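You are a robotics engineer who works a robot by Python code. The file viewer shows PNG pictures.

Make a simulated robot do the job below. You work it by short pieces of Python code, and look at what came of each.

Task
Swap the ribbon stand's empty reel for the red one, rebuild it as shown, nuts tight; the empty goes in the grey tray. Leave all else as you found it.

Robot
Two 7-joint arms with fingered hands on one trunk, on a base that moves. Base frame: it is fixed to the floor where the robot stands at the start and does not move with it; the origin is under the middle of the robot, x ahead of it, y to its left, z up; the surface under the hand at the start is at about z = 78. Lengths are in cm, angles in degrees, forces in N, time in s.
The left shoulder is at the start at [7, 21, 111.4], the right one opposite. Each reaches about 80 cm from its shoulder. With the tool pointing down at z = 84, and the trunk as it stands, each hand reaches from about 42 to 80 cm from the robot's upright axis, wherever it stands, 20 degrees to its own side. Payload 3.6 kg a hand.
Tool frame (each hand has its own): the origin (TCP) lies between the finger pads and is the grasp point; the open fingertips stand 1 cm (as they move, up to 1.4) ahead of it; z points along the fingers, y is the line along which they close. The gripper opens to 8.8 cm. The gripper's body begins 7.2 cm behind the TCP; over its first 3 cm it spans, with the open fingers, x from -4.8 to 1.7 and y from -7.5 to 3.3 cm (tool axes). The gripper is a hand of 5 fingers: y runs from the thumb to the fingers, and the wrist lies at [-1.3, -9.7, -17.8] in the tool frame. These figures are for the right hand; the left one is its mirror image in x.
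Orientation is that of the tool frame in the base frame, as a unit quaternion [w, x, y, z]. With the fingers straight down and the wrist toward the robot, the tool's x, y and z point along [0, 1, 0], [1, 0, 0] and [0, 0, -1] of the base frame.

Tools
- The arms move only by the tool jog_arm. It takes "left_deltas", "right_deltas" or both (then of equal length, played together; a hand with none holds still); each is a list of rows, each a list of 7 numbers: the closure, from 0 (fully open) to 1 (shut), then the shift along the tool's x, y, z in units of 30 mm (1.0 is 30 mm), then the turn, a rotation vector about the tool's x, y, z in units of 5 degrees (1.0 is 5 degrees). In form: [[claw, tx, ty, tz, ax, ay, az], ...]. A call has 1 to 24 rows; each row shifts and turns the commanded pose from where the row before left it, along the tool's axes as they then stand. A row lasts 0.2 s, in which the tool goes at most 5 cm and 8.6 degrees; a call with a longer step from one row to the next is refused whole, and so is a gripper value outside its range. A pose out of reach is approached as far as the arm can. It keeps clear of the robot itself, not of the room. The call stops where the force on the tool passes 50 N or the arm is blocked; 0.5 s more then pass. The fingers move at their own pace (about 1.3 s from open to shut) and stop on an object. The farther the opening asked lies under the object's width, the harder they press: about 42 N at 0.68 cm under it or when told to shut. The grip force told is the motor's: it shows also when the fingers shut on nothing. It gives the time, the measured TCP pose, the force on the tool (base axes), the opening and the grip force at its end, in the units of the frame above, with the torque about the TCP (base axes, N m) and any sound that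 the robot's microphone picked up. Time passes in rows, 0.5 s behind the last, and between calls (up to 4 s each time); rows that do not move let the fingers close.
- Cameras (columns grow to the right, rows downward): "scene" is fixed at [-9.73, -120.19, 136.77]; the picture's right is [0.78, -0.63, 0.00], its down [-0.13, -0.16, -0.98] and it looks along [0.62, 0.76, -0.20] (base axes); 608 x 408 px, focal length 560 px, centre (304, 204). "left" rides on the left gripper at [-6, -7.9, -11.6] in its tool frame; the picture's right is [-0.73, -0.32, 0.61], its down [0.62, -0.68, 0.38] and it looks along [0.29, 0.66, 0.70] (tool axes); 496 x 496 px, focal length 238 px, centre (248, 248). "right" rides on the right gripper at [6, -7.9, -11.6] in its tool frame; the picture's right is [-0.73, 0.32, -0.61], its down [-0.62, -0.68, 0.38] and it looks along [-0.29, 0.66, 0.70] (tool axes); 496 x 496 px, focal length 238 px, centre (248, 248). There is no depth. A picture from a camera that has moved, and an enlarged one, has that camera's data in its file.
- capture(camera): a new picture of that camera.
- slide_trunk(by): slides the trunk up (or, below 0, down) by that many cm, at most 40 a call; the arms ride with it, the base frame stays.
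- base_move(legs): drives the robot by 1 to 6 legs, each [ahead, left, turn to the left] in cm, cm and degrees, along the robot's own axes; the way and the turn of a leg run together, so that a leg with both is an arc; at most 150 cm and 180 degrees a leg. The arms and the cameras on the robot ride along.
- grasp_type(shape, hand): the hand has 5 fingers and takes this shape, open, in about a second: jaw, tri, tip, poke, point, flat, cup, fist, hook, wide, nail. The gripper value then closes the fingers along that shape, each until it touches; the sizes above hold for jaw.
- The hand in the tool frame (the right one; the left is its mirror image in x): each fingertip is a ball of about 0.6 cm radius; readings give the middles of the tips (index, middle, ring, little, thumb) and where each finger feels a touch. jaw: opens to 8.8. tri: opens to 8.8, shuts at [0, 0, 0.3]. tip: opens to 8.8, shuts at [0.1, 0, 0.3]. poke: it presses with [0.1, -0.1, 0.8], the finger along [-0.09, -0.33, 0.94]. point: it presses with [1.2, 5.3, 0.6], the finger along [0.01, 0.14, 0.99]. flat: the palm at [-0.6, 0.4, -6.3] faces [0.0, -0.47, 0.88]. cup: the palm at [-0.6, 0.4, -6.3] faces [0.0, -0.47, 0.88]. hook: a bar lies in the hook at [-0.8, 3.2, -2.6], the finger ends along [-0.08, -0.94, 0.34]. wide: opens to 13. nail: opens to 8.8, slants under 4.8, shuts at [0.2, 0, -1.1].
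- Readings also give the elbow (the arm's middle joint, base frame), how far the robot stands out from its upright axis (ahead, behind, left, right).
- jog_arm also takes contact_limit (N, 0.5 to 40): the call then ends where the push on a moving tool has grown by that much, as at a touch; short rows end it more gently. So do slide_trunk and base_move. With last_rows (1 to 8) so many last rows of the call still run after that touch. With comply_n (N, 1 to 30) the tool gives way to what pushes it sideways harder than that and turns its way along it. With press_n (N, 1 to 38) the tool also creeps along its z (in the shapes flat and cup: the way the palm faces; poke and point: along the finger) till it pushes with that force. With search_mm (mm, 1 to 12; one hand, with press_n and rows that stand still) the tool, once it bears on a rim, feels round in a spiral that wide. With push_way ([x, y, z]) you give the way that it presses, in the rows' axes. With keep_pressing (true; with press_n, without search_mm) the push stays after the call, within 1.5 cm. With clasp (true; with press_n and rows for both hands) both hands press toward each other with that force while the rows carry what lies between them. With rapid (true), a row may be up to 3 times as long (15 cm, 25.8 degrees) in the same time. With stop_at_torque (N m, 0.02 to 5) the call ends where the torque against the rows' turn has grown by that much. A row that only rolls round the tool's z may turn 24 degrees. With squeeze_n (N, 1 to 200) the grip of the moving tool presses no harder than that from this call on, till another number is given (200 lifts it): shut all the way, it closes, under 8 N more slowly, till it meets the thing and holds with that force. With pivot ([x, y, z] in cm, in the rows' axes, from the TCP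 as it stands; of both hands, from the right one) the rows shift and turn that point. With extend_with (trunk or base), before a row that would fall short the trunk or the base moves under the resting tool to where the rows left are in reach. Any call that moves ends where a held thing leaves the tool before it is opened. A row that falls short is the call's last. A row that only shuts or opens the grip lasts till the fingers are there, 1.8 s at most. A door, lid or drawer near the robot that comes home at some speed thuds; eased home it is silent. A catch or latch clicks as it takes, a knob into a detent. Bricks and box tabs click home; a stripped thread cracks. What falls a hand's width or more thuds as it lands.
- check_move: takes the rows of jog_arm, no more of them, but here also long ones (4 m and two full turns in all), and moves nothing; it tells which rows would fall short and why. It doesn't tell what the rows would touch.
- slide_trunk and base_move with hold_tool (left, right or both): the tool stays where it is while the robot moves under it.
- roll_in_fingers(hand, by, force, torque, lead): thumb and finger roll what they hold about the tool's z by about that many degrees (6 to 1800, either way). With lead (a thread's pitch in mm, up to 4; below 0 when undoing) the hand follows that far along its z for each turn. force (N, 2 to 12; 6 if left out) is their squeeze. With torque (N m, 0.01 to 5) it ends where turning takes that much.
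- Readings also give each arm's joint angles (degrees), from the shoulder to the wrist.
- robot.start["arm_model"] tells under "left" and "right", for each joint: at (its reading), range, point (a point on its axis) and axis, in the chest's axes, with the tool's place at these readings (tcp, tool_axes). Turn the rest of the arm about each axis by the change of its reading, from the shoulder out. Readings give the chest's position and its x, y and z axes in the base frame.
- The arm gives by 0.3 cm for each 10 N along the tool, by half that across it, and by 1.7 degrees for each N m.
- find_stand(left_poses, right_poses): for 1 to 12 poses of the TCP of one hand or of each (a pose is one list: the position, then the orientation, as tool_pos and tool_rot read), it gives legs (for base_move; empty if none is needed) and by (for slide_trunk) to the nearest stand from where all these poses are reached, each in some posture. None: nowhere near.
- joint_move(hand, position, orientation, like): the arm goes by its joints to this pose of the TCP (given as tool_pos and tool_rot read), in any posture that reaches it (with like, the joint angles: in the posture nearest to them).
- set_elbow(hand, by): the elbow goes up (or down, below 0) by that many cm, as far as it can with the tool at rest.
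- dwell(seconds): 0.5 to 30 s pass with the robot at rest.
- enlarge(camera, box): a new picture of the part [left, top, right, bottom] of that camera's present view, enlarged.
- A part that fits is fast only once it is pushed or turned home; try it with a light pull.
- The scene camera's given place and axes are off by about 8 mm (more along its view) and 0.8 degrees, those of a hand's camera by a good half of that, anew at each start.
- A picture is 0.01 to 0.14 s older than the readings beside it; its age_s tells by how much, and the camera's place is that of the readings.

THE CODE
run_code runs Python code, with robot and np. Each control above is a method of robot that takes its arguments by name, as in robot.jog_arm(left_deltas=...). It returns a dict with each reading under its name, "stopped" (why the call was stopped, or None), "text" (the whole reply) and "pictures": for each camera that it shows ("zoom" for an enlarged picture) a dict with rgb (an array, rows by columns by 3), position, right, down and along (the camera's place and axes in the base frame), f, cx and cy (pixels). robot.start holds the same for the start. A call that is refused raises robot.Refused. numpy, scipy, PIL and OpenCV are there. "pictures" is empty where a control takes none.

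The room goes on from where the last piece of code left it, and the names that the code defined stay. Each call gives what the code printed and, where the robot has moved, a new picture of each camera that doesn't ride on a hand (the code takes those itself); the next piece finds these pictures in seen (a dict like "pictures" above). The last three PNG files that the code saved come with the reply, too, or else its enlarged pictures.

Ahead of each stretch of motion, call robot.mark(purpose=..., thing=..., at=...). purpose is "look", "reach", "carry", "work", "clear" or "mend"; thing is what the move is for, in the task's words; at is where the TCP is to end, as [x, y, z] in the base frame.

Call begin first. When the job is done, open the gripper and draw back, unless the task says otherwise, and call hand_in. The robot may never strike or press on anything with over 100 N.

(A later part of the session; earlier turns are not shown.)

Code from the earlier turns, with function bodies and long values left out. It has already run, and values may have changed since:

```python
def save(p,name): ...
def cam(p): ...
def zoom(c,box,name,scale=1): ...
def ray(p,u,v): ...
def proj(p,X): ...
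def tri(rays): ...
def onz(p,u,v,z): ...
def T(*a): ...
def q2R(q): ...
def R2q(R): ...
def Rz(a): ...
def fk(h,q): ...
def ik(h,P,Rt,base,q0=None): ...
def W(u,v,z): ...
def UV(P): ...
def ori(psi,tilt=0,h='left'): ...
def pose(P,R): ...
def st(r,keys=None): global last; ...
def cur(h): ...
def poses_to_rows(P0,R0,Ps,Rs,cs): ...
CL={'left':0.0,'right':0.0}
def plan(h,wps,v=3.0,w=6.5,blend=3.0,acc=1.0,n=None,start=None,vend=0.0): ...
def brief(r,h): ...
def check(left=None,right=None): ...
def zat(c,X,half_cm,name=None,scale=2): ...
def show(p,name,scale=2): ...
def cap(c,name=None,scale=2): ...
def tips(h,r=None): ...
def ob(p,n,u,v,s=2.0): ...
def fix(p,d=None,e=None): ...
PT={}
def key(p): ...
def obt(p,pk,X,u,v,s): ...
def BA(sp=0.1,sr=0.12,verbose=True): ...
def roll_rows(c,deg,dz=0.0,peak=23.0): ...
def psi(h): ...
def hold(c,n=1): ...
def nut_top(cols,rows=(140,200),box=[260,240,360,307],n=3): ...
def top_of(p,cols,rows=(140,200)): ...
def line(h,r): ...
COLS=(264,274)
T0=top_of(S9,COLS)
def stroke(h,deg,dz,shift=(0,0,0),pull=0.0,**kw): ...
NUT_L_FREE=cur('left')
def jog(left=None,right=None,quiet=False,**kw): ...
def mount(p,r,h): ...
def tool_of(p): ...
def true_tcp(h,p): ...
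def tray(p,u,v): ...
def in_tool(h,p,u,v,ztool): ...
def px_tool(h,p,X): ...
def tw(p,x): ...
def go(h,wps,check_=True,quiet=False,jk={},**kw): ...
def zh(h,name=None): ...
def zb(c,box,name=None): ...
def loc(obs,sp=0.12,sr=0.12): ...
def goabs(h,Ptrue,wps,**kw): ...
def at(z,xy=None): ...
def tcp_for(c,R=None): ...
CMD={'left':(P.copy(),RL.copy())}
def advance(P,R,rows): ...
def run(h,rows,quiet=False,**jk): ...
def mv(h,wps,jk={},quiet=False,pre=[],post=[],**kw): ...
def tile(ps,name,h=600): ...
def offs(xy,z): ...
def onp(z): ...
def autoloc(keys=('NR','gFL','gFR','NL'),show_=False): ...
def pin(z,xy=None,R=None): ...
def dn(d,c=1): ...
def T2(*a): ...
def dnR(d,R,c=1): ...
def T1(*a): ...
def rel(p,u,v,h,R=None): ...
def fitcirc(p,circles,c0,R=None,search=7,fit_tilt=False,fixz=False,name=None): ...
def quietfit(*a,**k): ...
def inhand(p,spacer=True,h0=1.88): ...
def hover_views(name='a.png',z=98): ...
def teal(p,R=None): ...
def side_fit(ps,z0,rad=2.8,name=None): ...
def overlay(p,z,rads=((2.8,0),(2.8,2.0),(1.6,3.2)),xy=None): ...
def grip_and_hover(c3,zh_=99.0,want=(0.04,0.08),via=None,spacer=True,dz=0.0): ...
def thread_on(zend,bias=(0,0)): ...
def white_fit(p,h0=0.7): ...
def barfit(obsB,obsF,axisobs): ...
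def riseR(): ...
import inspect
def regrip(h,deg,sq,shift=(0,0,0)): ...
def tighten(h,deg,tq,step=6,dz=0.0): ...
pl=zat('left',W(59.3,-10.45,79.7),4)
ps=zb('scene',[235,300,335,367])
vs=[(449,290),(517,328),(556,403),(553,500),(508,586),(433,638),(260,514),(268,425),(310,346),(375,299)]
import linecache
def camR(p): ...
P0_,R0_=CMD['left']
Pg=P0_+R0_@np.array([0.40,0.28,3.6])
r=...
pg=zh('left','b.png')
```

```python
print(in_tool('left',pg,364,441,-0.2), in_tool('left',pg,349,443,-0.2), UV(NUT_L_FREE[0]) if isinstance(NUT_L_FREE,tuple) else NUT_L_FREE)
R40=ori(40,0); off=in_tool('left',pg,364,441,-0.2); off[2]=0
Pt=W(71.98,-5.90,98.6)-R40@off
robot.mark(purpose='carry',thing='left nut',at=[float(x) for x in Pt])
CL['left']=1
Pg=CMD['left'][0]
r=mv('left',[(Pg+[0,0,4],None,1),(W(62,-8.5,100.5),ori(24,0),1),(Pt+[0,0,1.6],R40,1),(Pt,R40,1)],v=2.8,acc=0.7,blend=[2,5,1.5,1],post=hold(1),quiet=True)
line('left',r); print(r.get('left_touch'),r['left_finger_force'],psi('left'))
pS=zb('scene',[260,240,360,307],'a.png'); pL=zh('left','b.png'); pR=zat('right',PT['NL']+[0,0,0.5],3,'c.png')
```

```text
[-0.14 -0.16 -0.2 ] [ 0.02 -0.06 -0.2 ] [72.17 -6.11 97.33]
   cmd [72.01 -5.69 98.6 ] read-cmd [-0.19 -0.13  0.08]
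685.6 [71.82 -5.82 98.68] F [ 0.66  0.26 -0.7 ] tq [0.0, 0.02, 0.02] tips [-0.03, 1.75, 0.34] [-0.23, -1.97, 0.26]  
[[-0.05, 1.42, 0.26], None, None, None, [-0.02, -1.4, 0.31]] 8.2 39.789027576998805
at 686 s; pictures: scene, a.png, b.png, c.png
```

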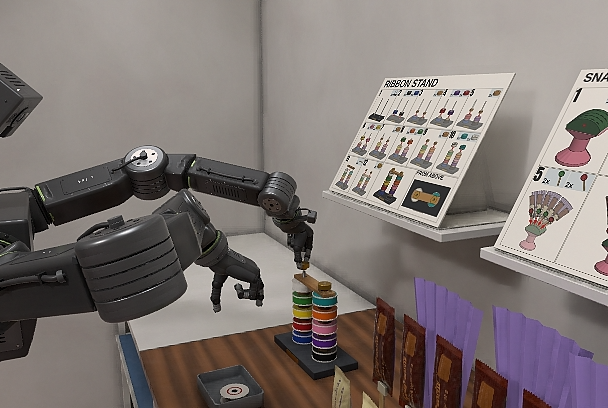

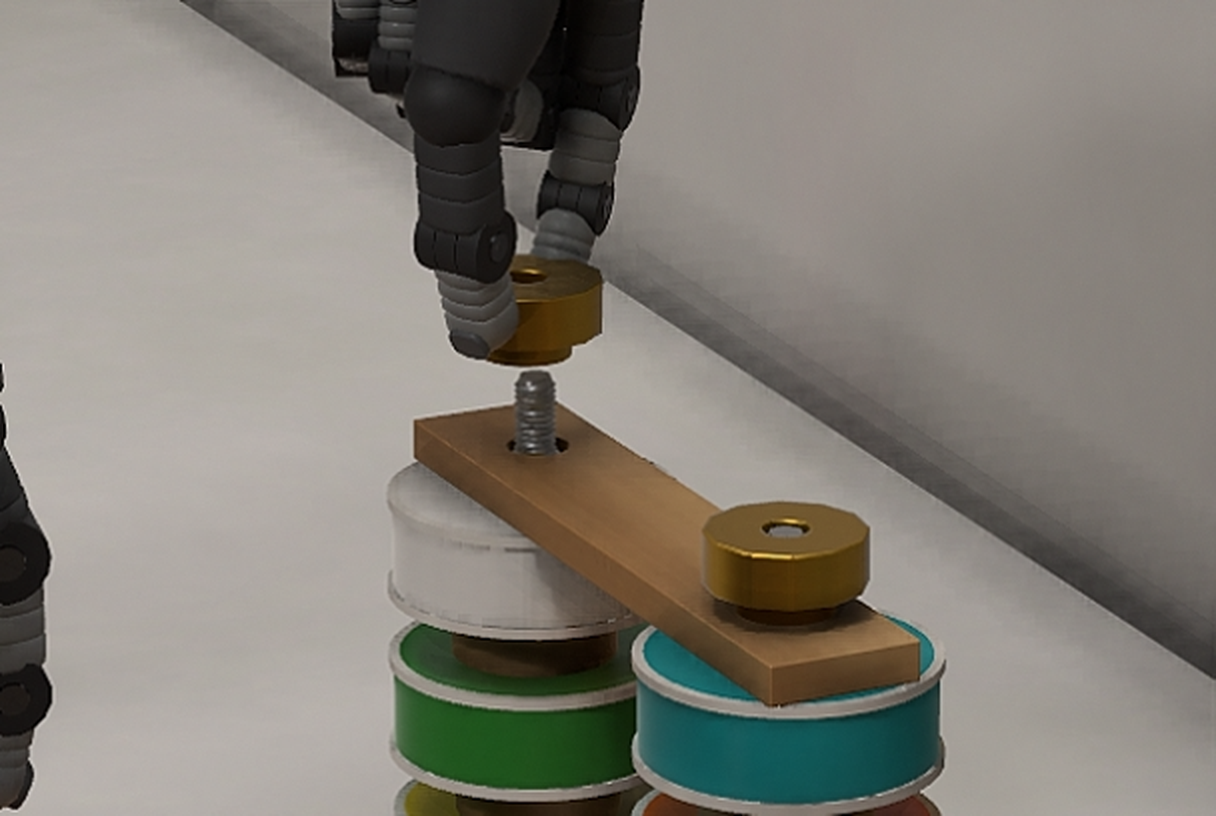

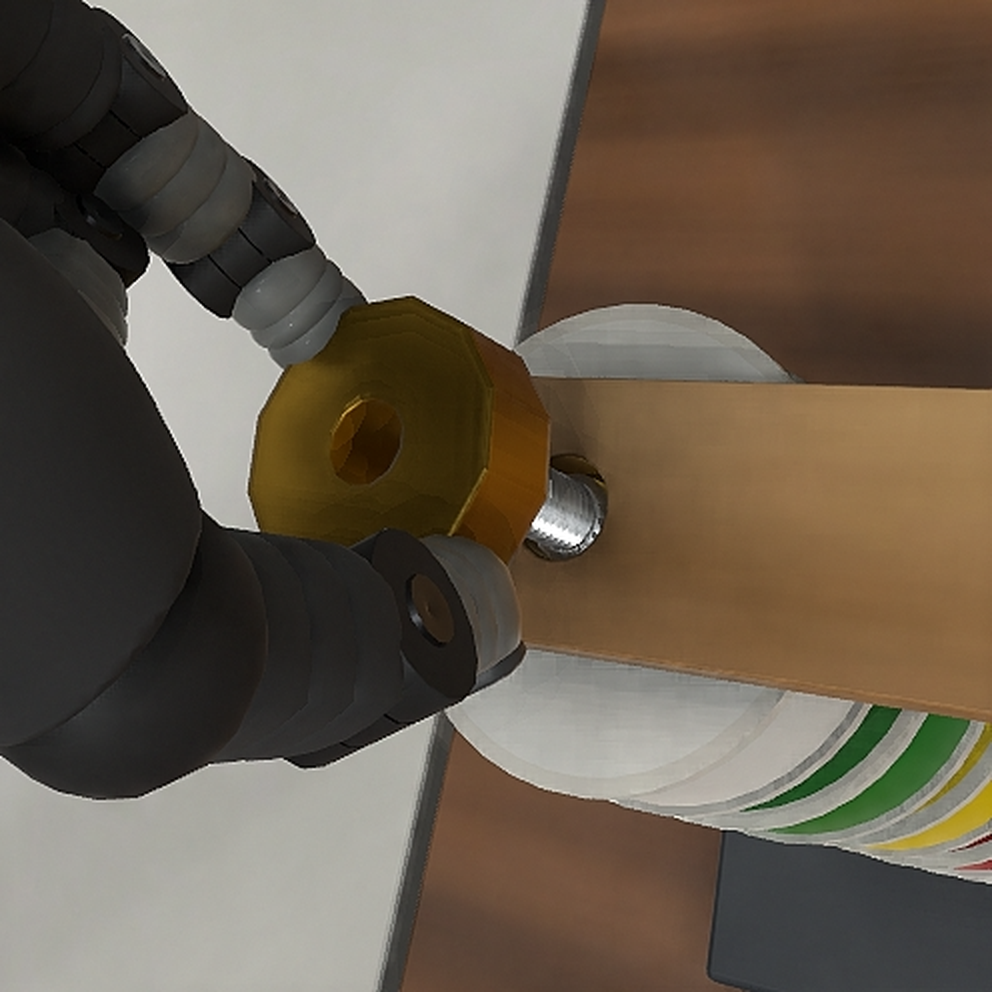

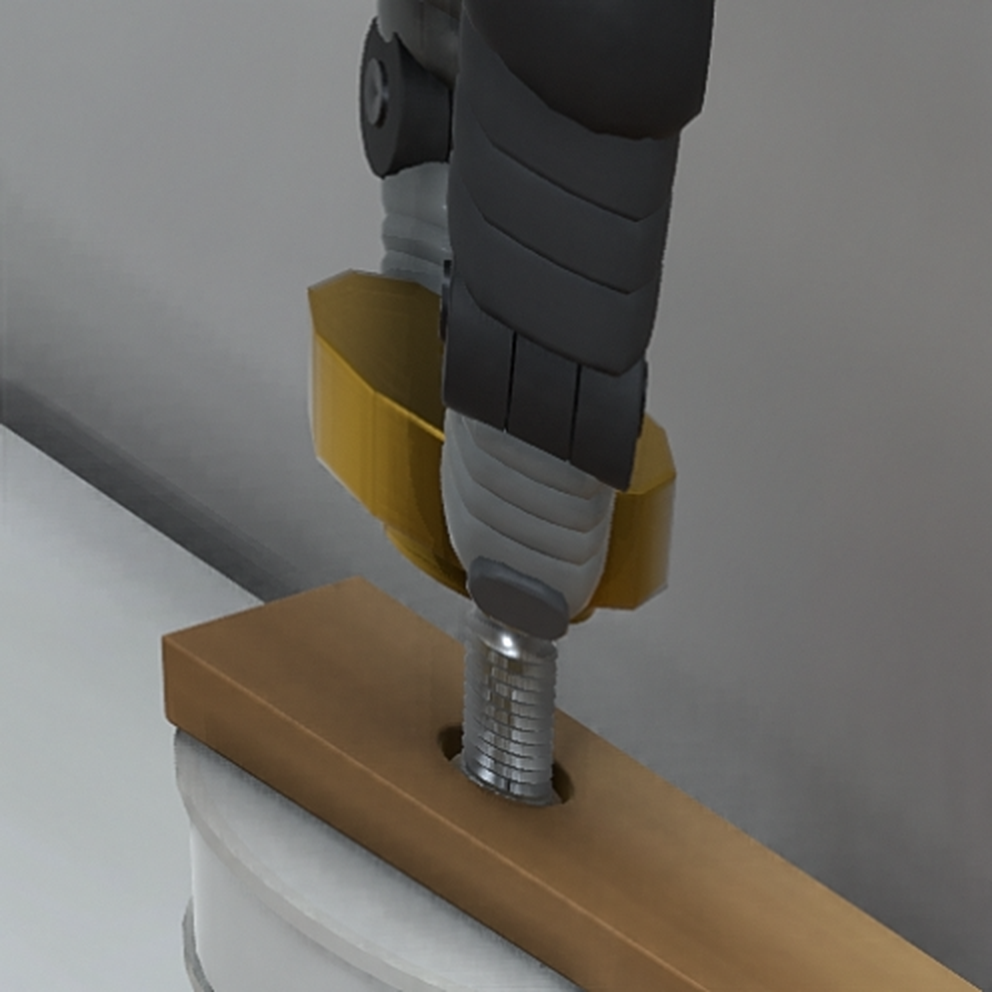

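```python
def lat(p,u,v,X):
    o,d=ray(fix(p),u/2,v/2); n_=np.cross(d,[0,0,1]); n_/=np.linalg.norm(n_); return n_,(o-X)@n_
X=PT['NL']
A=[];B=[]
for p,nut,stud in [(pS,[(527,276)],[(535,385),(535.5,430)]),(pR,[(309,330),(676,500)],[(511,660),(508,760)])]:
    nn=[lat(p,*q,X) for q in nut]; ss=[lat(p,*q,X) for q in stud]
    print([round(x[1],3) for x in nn],[round(x[1],3) for x in ss])
    A.append(UV(nn[0][0])[:2]); B.append(np.mean([x[1] for x in ss])-np.mean([x[1] for x in nn]))
print(A,B); dUV=np.linalg.solve(A,B); print('shift',dUV)
print('left cam: nut',in_tool('left',pL,366,439,-0.2),'stud base', in_tool('left',pL,566,515,3.25),in_tool('left',pL,566,515,3.35))
print('tool shift',R40.T@(W(*dUV,0)-W(0,0,0)))
```

```text
[np.float64(-0.14)] [np.float64(-0.004), np.float64(-0.001)]
[np.float64(-1.56), np.float64(1.406)] [np.float64(0.093), np.float64(0.097)]
[array([ 0.91, -0.42]), array([ 0.55, -0.83])] [np.float64(0.13749355976463296), np.float64(0.17191151082608386)]
shift [ 0.08 -0.15]
left cam: nut [-0.17 -0.15 -0.2 ] stud base [-0.31 -0.12  3.25] [-0.27 -0.07  3.35]
tool shift [-0.17 -0.04  0.  ]
at 686 s; pictures: none, as the robot has not moved
```

```python
R_=CMD['left'][1]
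sh=R_.T@(W(0.09,-0.14,0)-W(0,0,0))/3
rows=[[1,float(sh[0]),float(sh[1]),0.1/3,0,0,0]]+[dnR(0.25,R_) for _ in range(4)]+[dnR(0.12,R_) for _ in range(3)]
robot.mark(purpose='carry',thing='left nut',at=[float(x) for x in advance(*CMD['left'],rows)[0]])
r=run('left',rows,quiet=True,contact_limit=3); line('left',r)
print('rise',(T0-nut_top(COLS))/26.7, COLS)
pS=zb('scene',[260,240,360,307],'a.png'); pL=zh('left','b.png'); pR=zat('right',PT['NL']+[0,0,0.5],3,'c.png')
```

```text
cmd [72.1  -5.83 97.14] read-cmd [-0.2  -0.33  0.18]
687.5 [71.9  -6.16 97.32] F [ 0.7  -1.17 -0.3 ] tq [-0.04, -0.02, 0.0] tips [-0.03, 1.75, 0.34] [0.1, -1.84, 0.3]  
rise 0.4202449143401994 (264, 274)
at 688 s; pictures: scene, a.png, b.png, c.png
```

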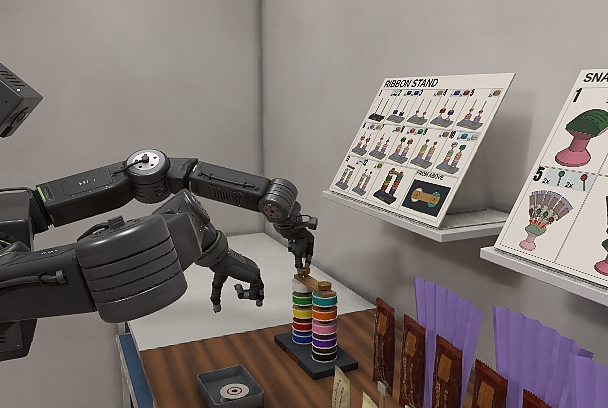

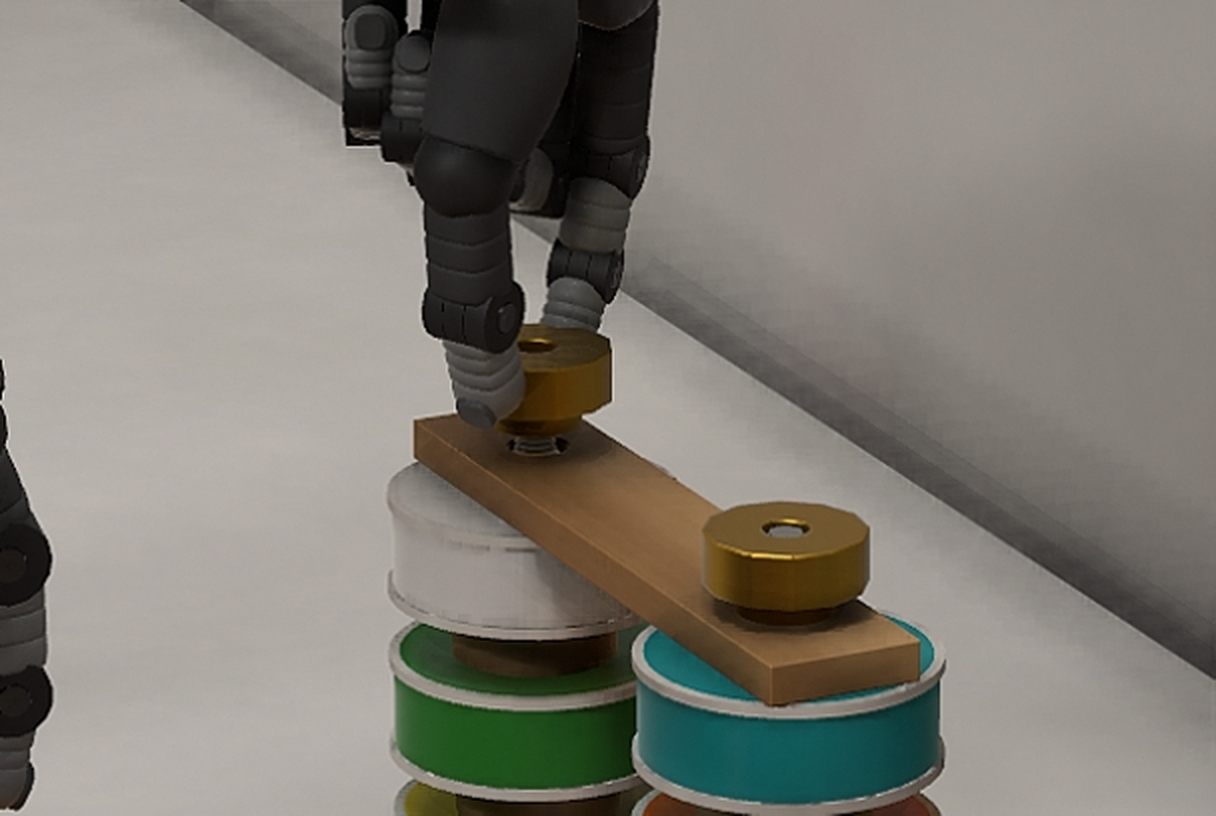

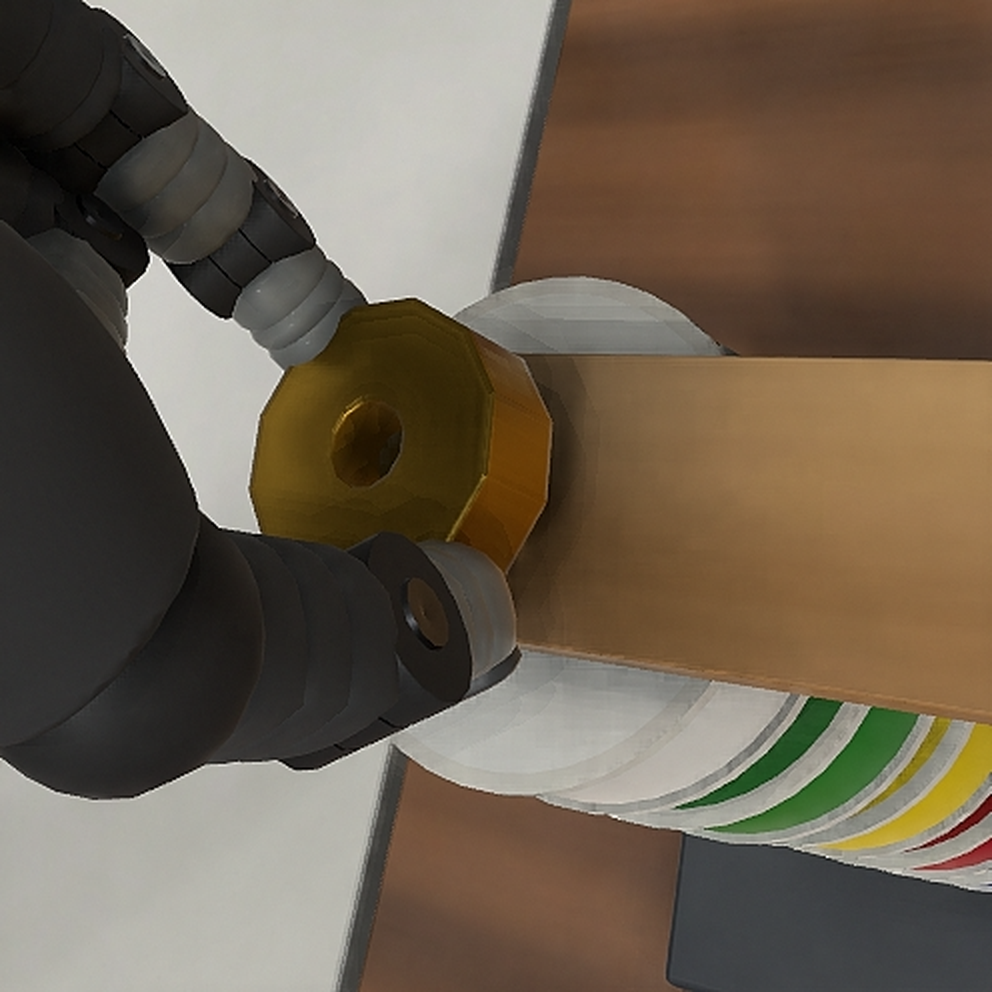

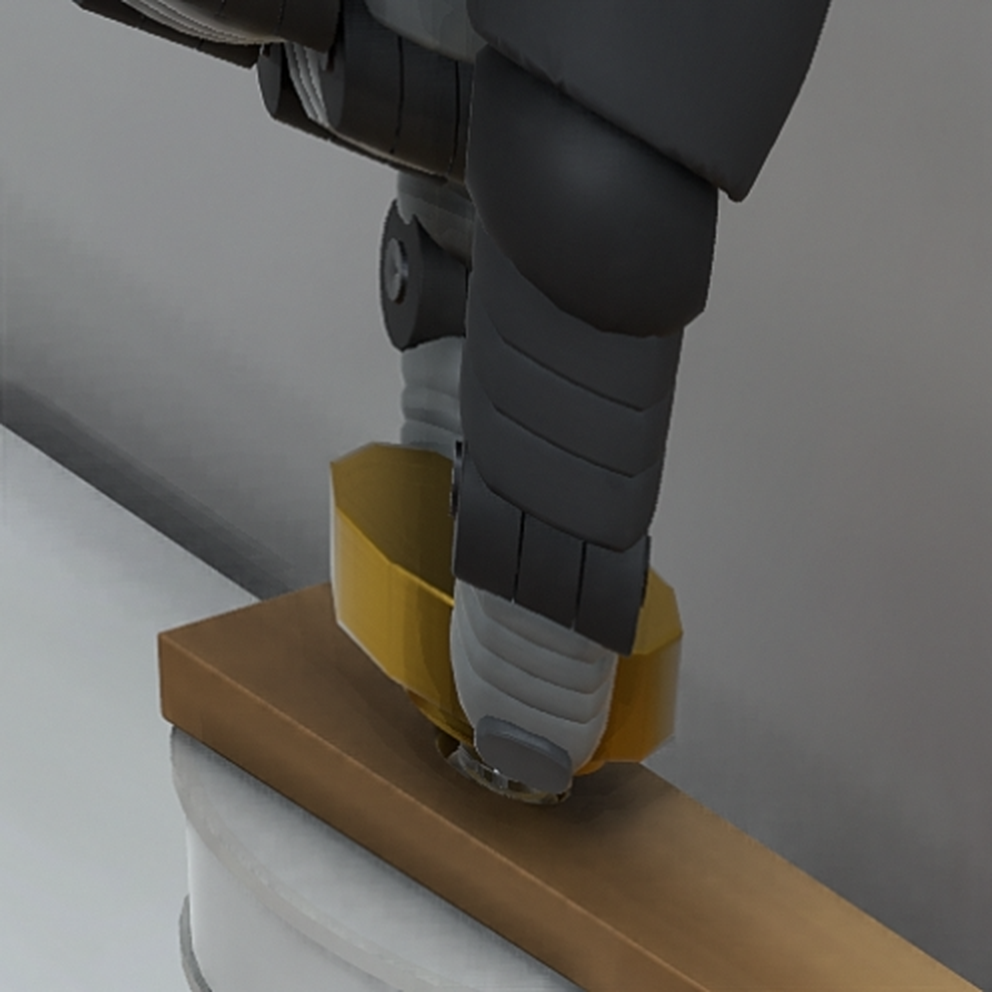

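```python
robot.mark(purpose='work',thing='left nut',at=[float(x) for x in cur('left')[0]])
rows=[[1,0,0,0.07/3,0,0,0]]+roll_rows(1,95,0.04,15)+hold(1,2)
r=jog(left=rows,quiet=True,pivot=[-0.15,-0.15,0]); line('left',r)
print(psi('left'),'rise',(T0-nut_top(COLS))/26.7)
pS=zb('scene',[260,240,360,307]); pL=zh('left','b.png'); pR=zat('right',PT['NL']+[0,0,0.5],3); tile([pS,pR],'a.png',700)
```

```text
690.2 [72.   -6.2  97.26] F [-1.04  0.47  2.  ] tq [0.0, 0.01, -0.02] tips [-0.03, 1.75, 0.34] [0.1, -1.84, 0.3]  
-55.22094468618384 rise 0.42373016355088655
at 690 s; pictures: scene, b.png, a.png
```

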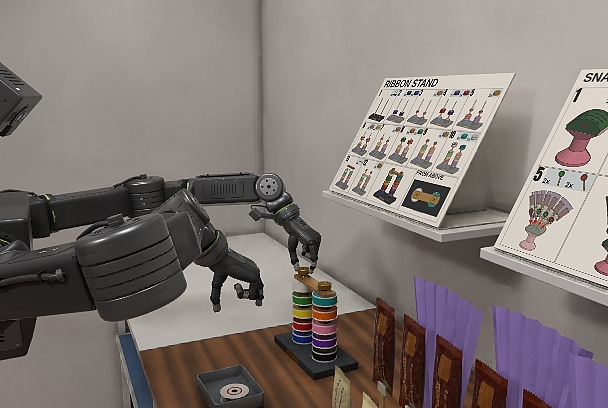

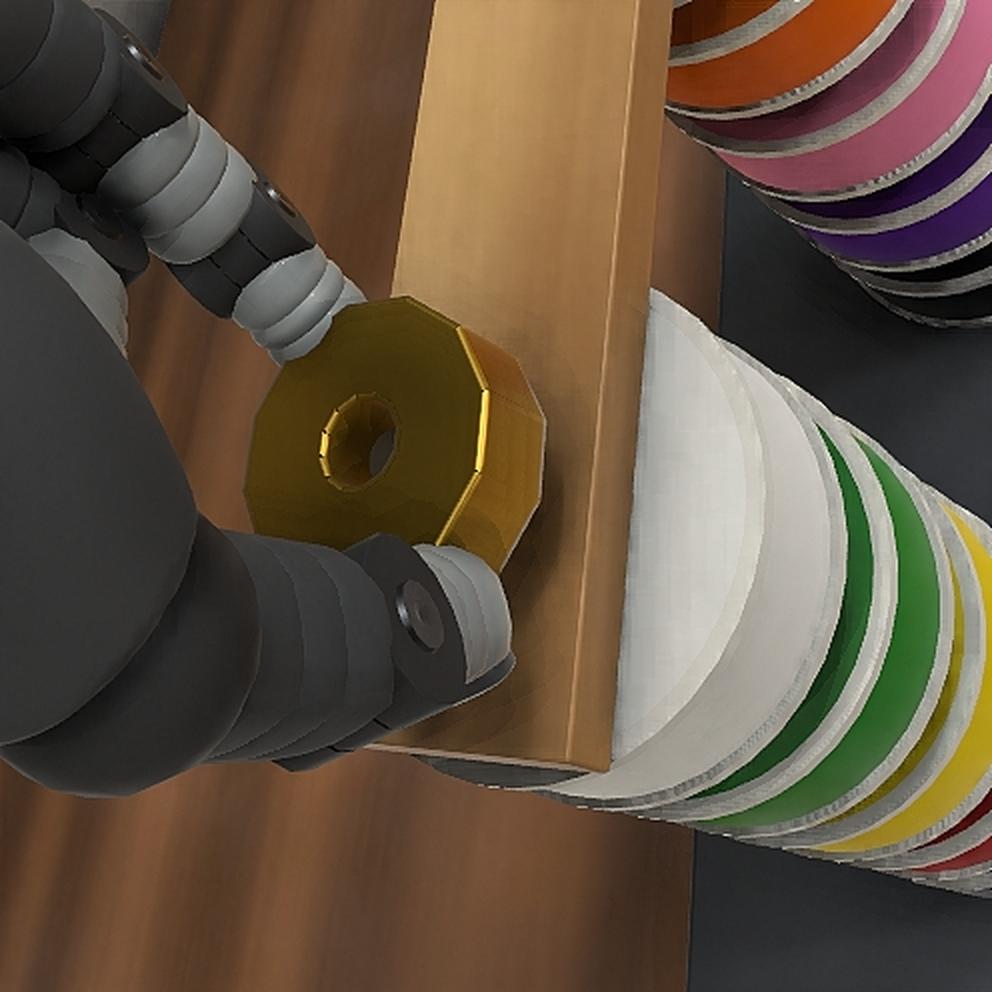

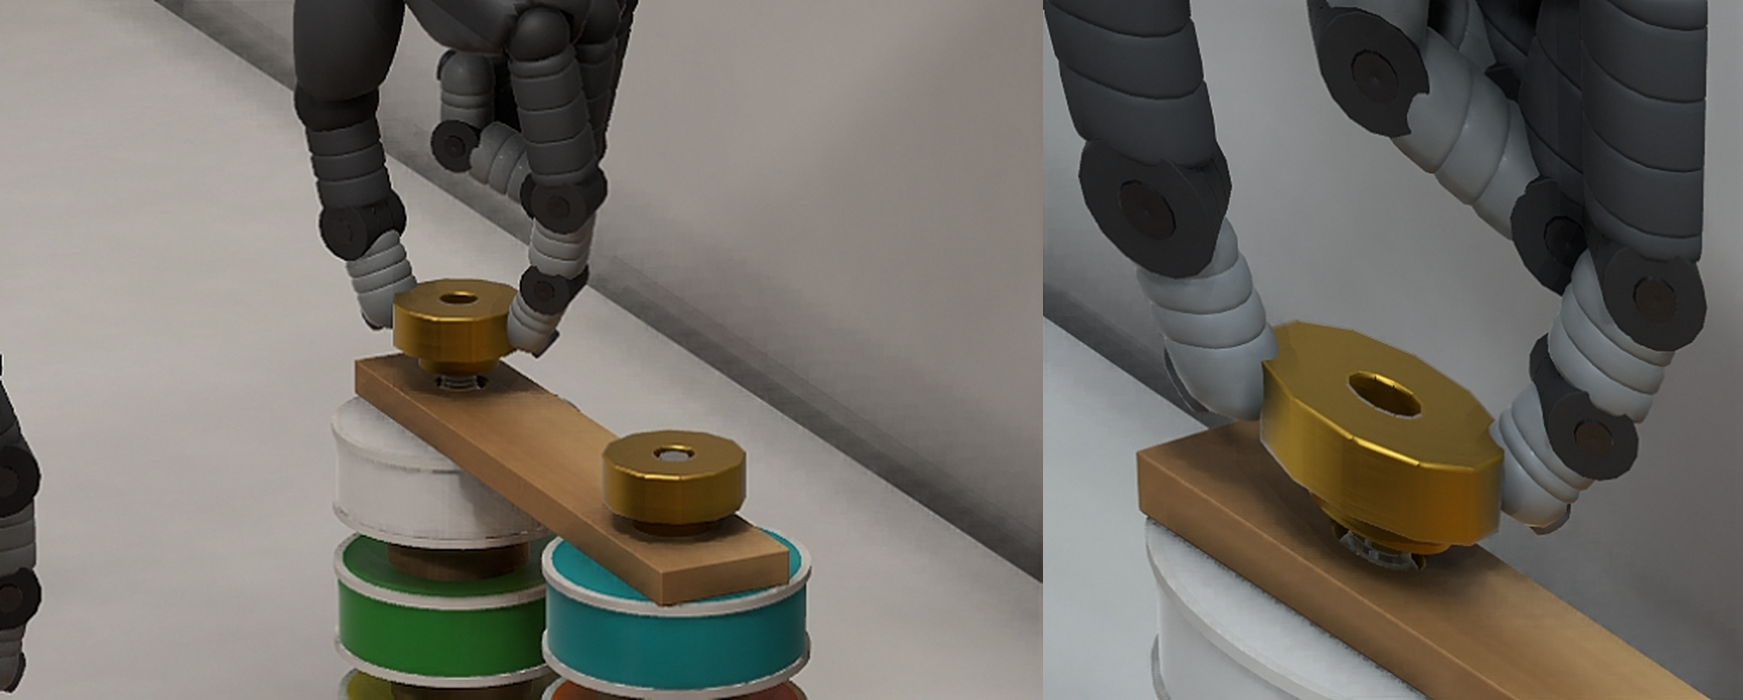

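```python
for i in range(3):
    r=stroke('left',95,0.035,shift=(-0.09,-0.08,0) if i==0 else (0,0,0),squeeze_n=10); line('left',r)
    print('   ',round(psi('left'),1),'rise',round((T0-nut_top(COLS))/26.7,3))
    if r['stopped']: break
pS=zb('scene',[260,240,360,307]); pL=zh('left','b.png'); pR=zat('right',PT['NL']+[0,0,0.5],3); tile([pS,pR],'a.png',700)
```

```text
697.1 [71.96 -5.96 97.14] F [-0.17  1.09 -0.6 ] tq [-0.02, -0.01, 0.03] tips [-0.07, 1.77, 0.47] [-0.12, -1.78, 0.19]  
    -55.2 rise 0.394
704.1 [71.91 -6.23 97.21] F [-3.23 -1.1  -0.1 ] tq [-0.01, 0.03, 0.01] tips [-0.04, 1.57, 0.42] [-0.21, -1.97, 0.27]  
    -55.1 rise 0.365
710.3 [71.92 -6.17 97.06] F [-1.   -0.97  0.1 ] tq [0.0, 0.01, 0.08] tips [-0.03, 1.72, 0.25] [-0.11, -1.89, 0.18]  
    -55.2 rise 0.34
at 710 s; pictures: scene, b.png, a.png
```

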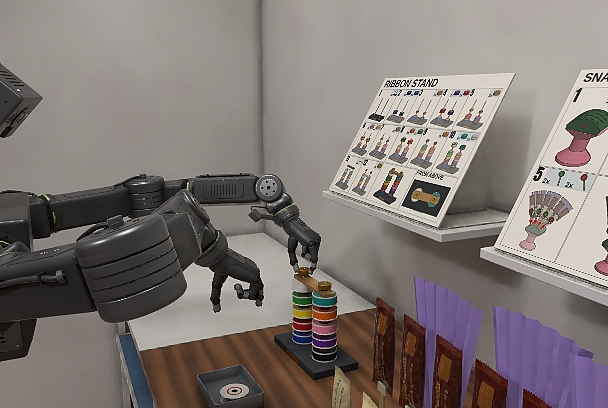

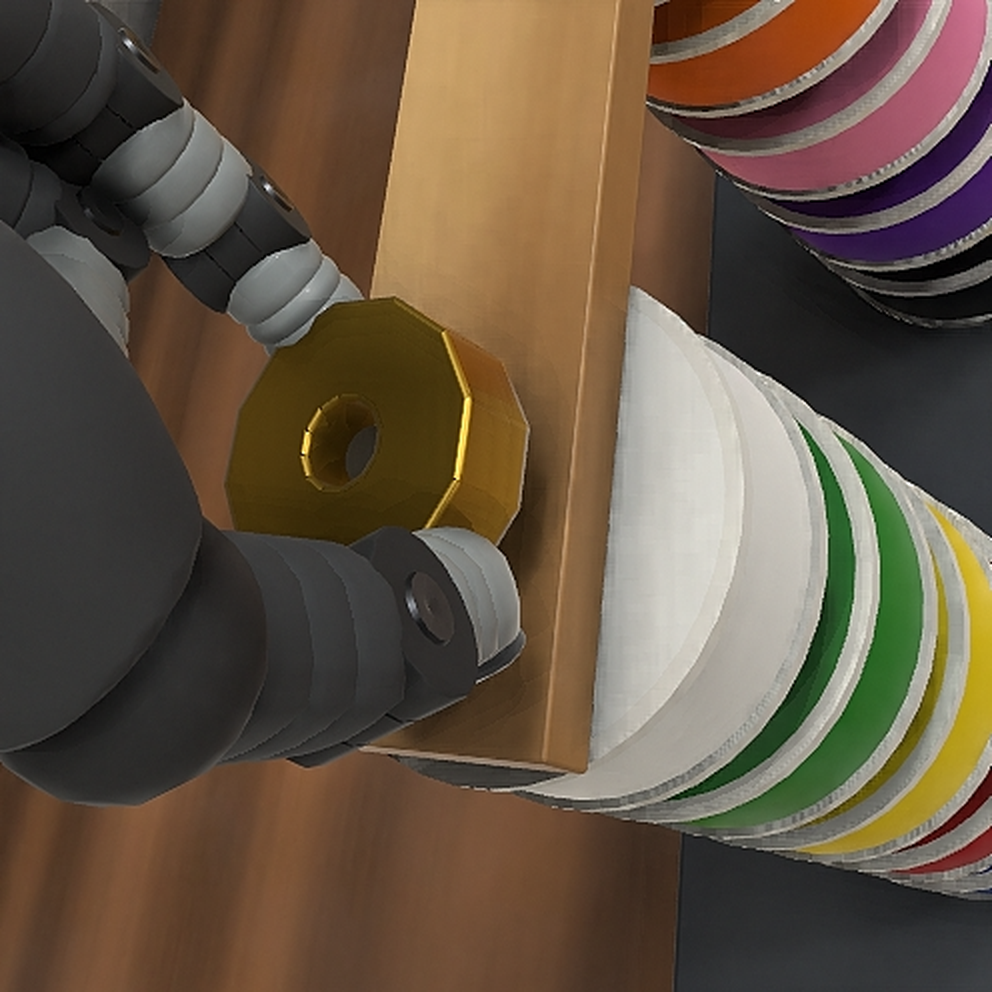

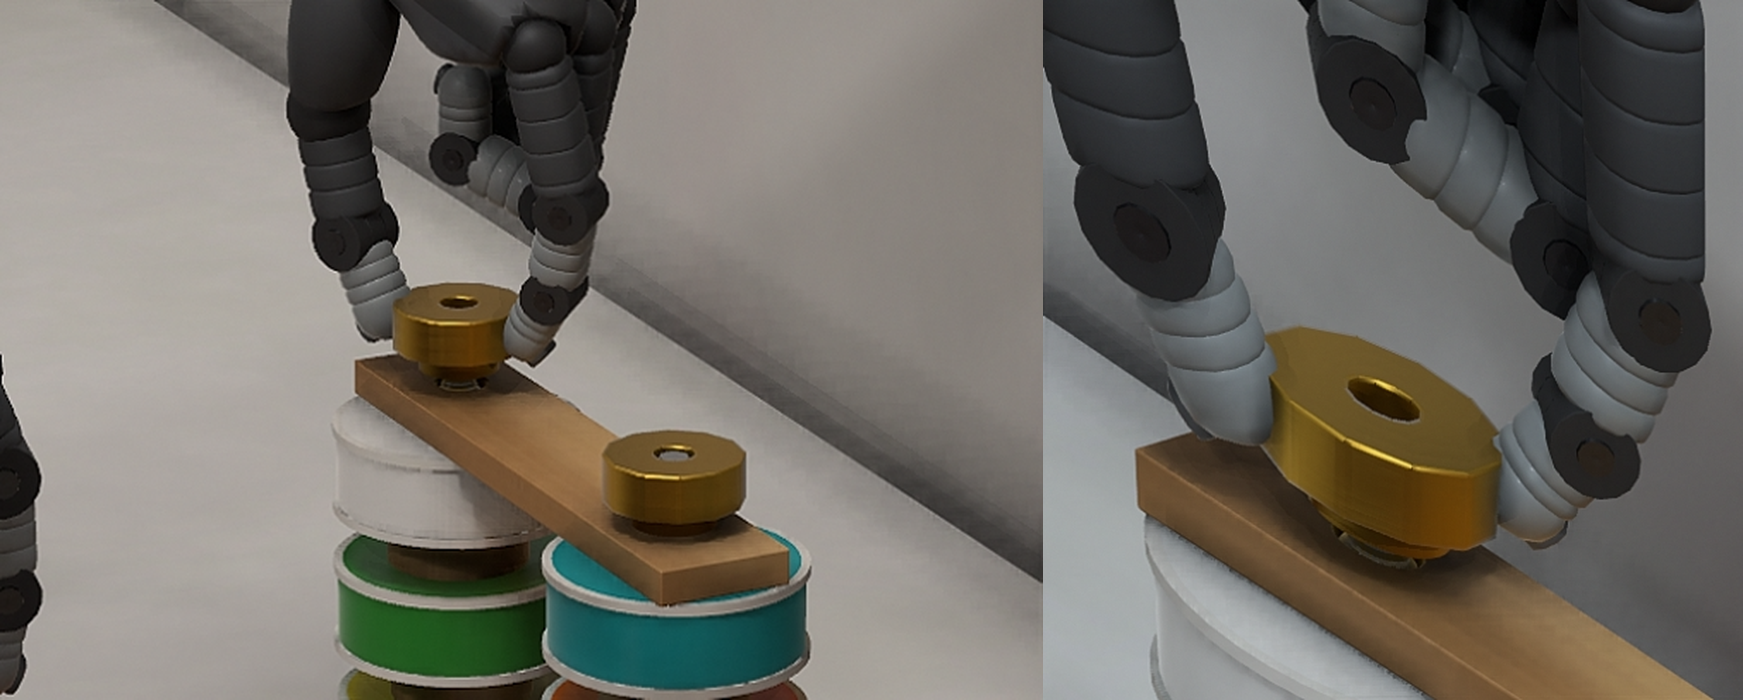

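```python
for i in range(6):
    r=stroke('left',95,0.028,shift=(0.03,-0.02,-0.03) if i==0 else (0,0,0)); line('left',r)
    rise=(T0-nut_top(COLS))/26.7
    print('   ',round(psi('left'),1),'rise',round(rise,3))
    if r['stopped'] or np.linalg.norm(r['left_wrist_force'])>6 or abs(r['left_ft_torque'][2])>0.13: break
pS=zb('scene',[260,240,360,307]); pL=zh('left','b.png'); pR=zat('right',PT['NL']+[0,0,0.5],3); tile([pS,pR],'a.png',700)
```

```text
716.4 [71.94 -6.1  97.1 ] F [-3.28 -1.32  0.1 ] tq [0.03, 0.02, 0.02] tips [0.07, 1.63, 0.32] [-0.21, -1.97, 0.29]  
    -55.1 rise 0.309
722.4 [71.96 -6.1  96.99] F [-1.87 -0.77  0.7 ] tq [0.07, -0.01, 0.04] tips [-0.12, 1.69, 0.31] [-0.26, -1.86, 0.26]  
    -55.0 rise 0.279
728.1 [71.94 -6.13 97.21] F [-3.06 -0.96  0.1 ] tq [0.02, 0.02, 0.0] tips [-0.06, 1.65, 0.26] [-0.26, -1.86, 0.26]  
    -55.1 rise 0.248
734.3 [71.99 -6.14 96.98] F [-1.38 -0.24  0.  ] tq [-0.03, -0.01, 0.09] tips [-0.08, 1.77, 0.31] [-0.26, -1.86, 0.26]  
    -55.0 rise 0.223
740.3 [71.84 -6.2  97.02] F [-1.46 -0.77  1.3 ] tq [-0.02, 0.06, 0.03] tips [-0.03, 1.69, 0.32] [-0.1, -1.84, 0.39]  
    -55.0 rise 0.194
746.4 [71.89 -6.14 96.91] F [-3.18 -0.47 -0.1 ] tq [-0.02, -0.05, 0.05] tips [-0.03, 1.69, 0.32] [-0.16, -1.72, 0.28]  
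    -55.0 rise 0.164
at 746 s; pictures: scene, b.png, a.png
```

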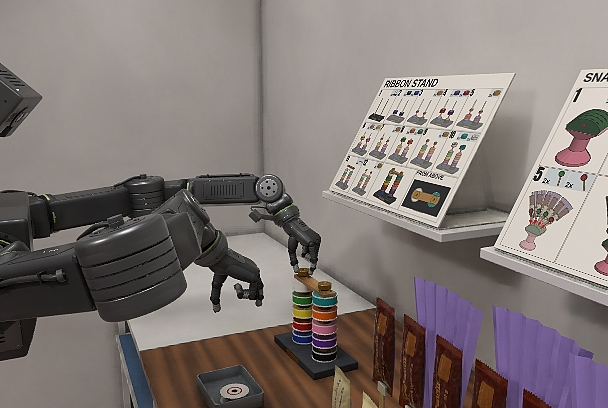

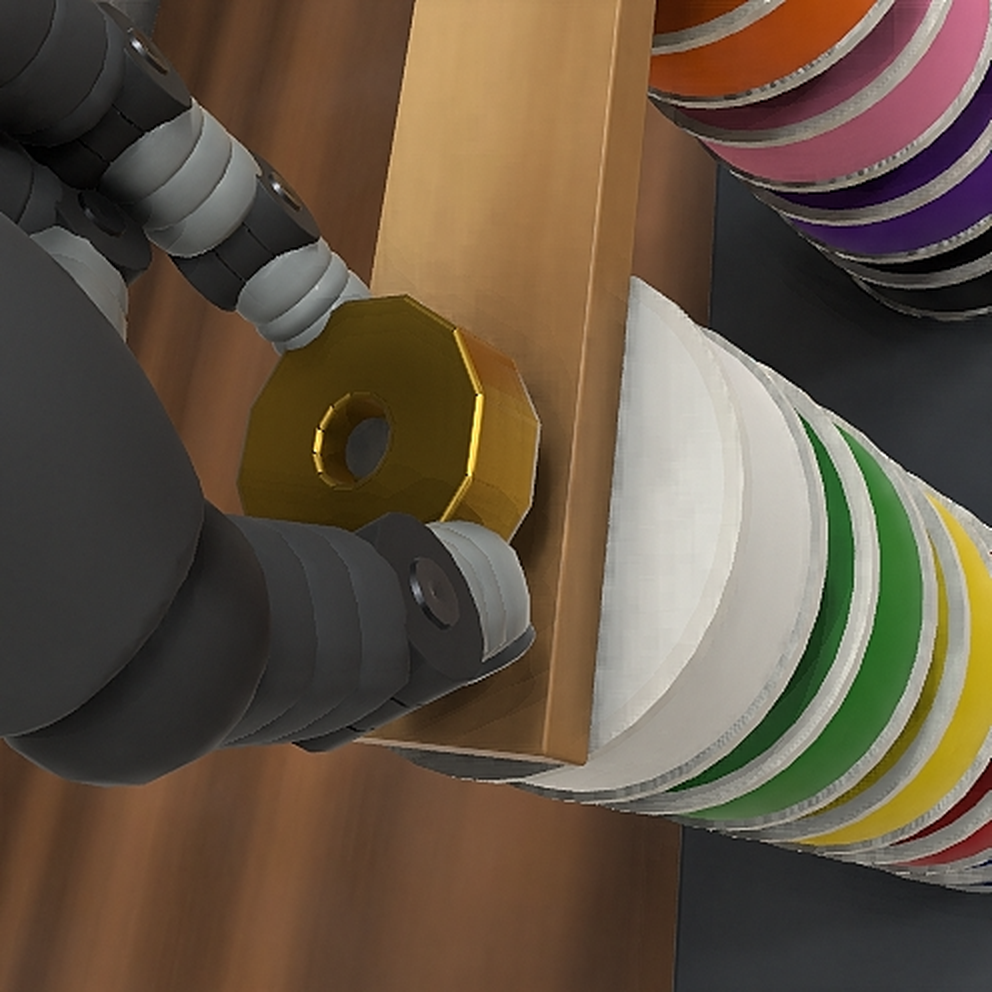

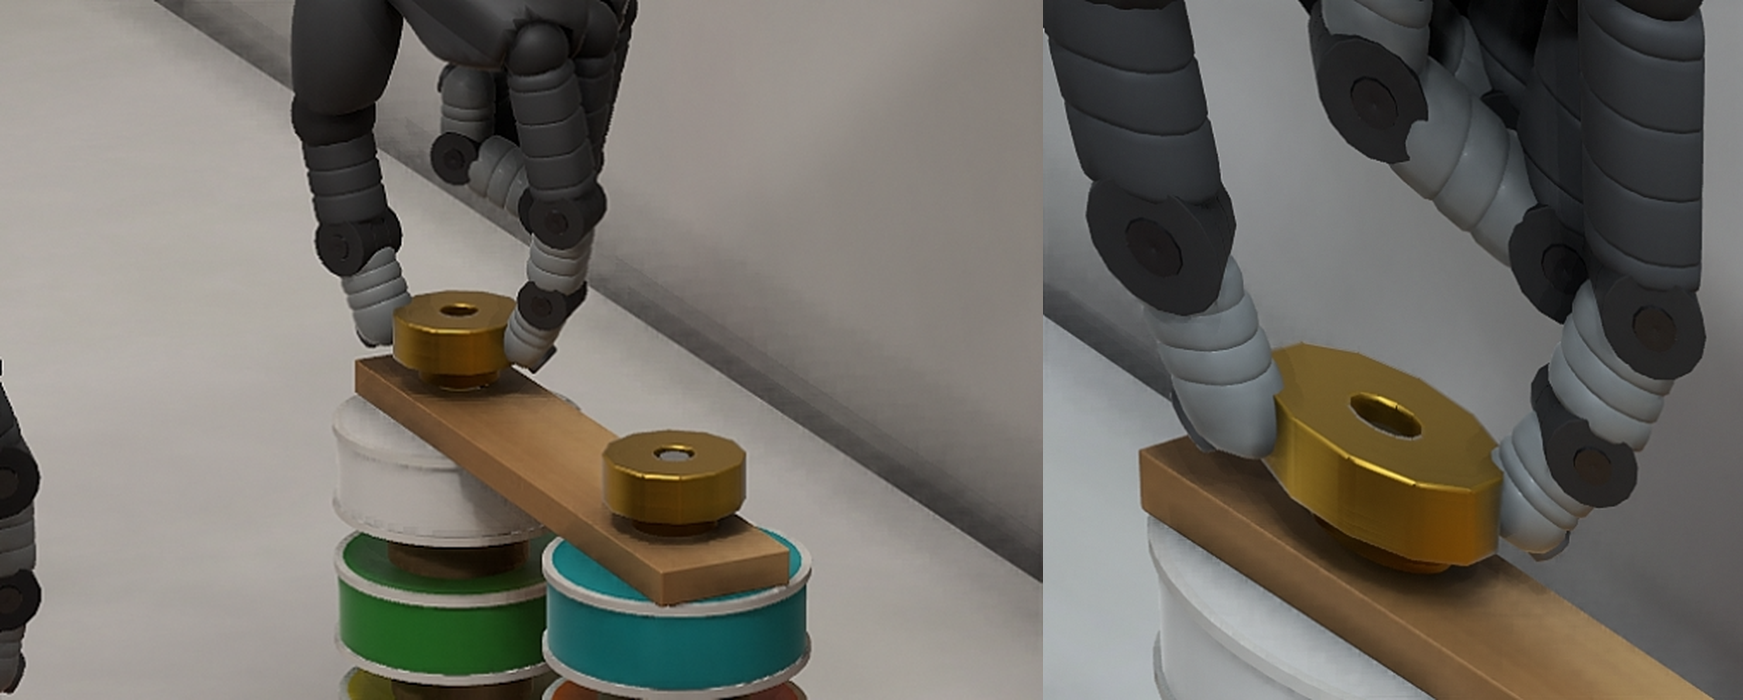

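```python
for i in range(6):
    r=stroke('left',95,0.03,shift=(-0.04,-0.02,0.02) if i==0 else (0,0,0)); line('left',r)
    rise=(T0-nut_top(COLS))/26.7
    print('   ',round(psi('left'),1),'rise',round(rise,3))
    if r['stopped'] or np.linalg.norm(r['left_wrist_force'])>6 or abs(r['left_ft_torque'][2])>0.13 or rise<0.025: break
pS=zb('scene',[260,240,360,307]); pL=zh('left','b.png'); pR=zat('right',PT['NL']+[0,0,0.5],3); tile([pS,pR],'a.png',700)
```

```text
752.6 [72.05 -6.08 96.85] F [-0.85 -0.72 -0.1 ] tq [0.0, 0.03, 0.05] tips [-0.03, 1.69, 0.32] [-0.11, -1.79, 0.26]  
    -55.0 rise 0.132
758.8 [72.05 -6.14 96.94] F [-0.45 -2.38 -0.2 ] tq [0.0, 0.03, 0.04] tips [-0.03, 1.59, 0.22] [-0.19, -1.89, 0.19]  
    -55.1 rise 0.107
765.0 [72.01 -6.15 96.92] F [ 0.77 -1.46  1.  ] tq [-0.03, -0.04, 0.01] tips [0.04, 1.62, 0.39] [-0.06, -1.85, 0.15]  
    -55.4 rise 0.077
771.1 [71.91 -6.17 96.95] F [ 0.68  0.58 -0.5 ] tq [0.0, -0.02, 0.04] tips [-0.05, 1.68, 0.32] [-0.07, -1.82, 0.15]  
    -55.2 rise 0.047
777.3 [71.98 -6.04 96.9 ] F [ 0.87 -1.02  1.6 ] tq [-0.02, -0.01, 0.03] tips [0.06, 1.67, 0.31] [-0.1, -1.94, 0.21]  
    -55.0 rise 0.018
at 777 s; pictures: scene, b.png, a.png
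```

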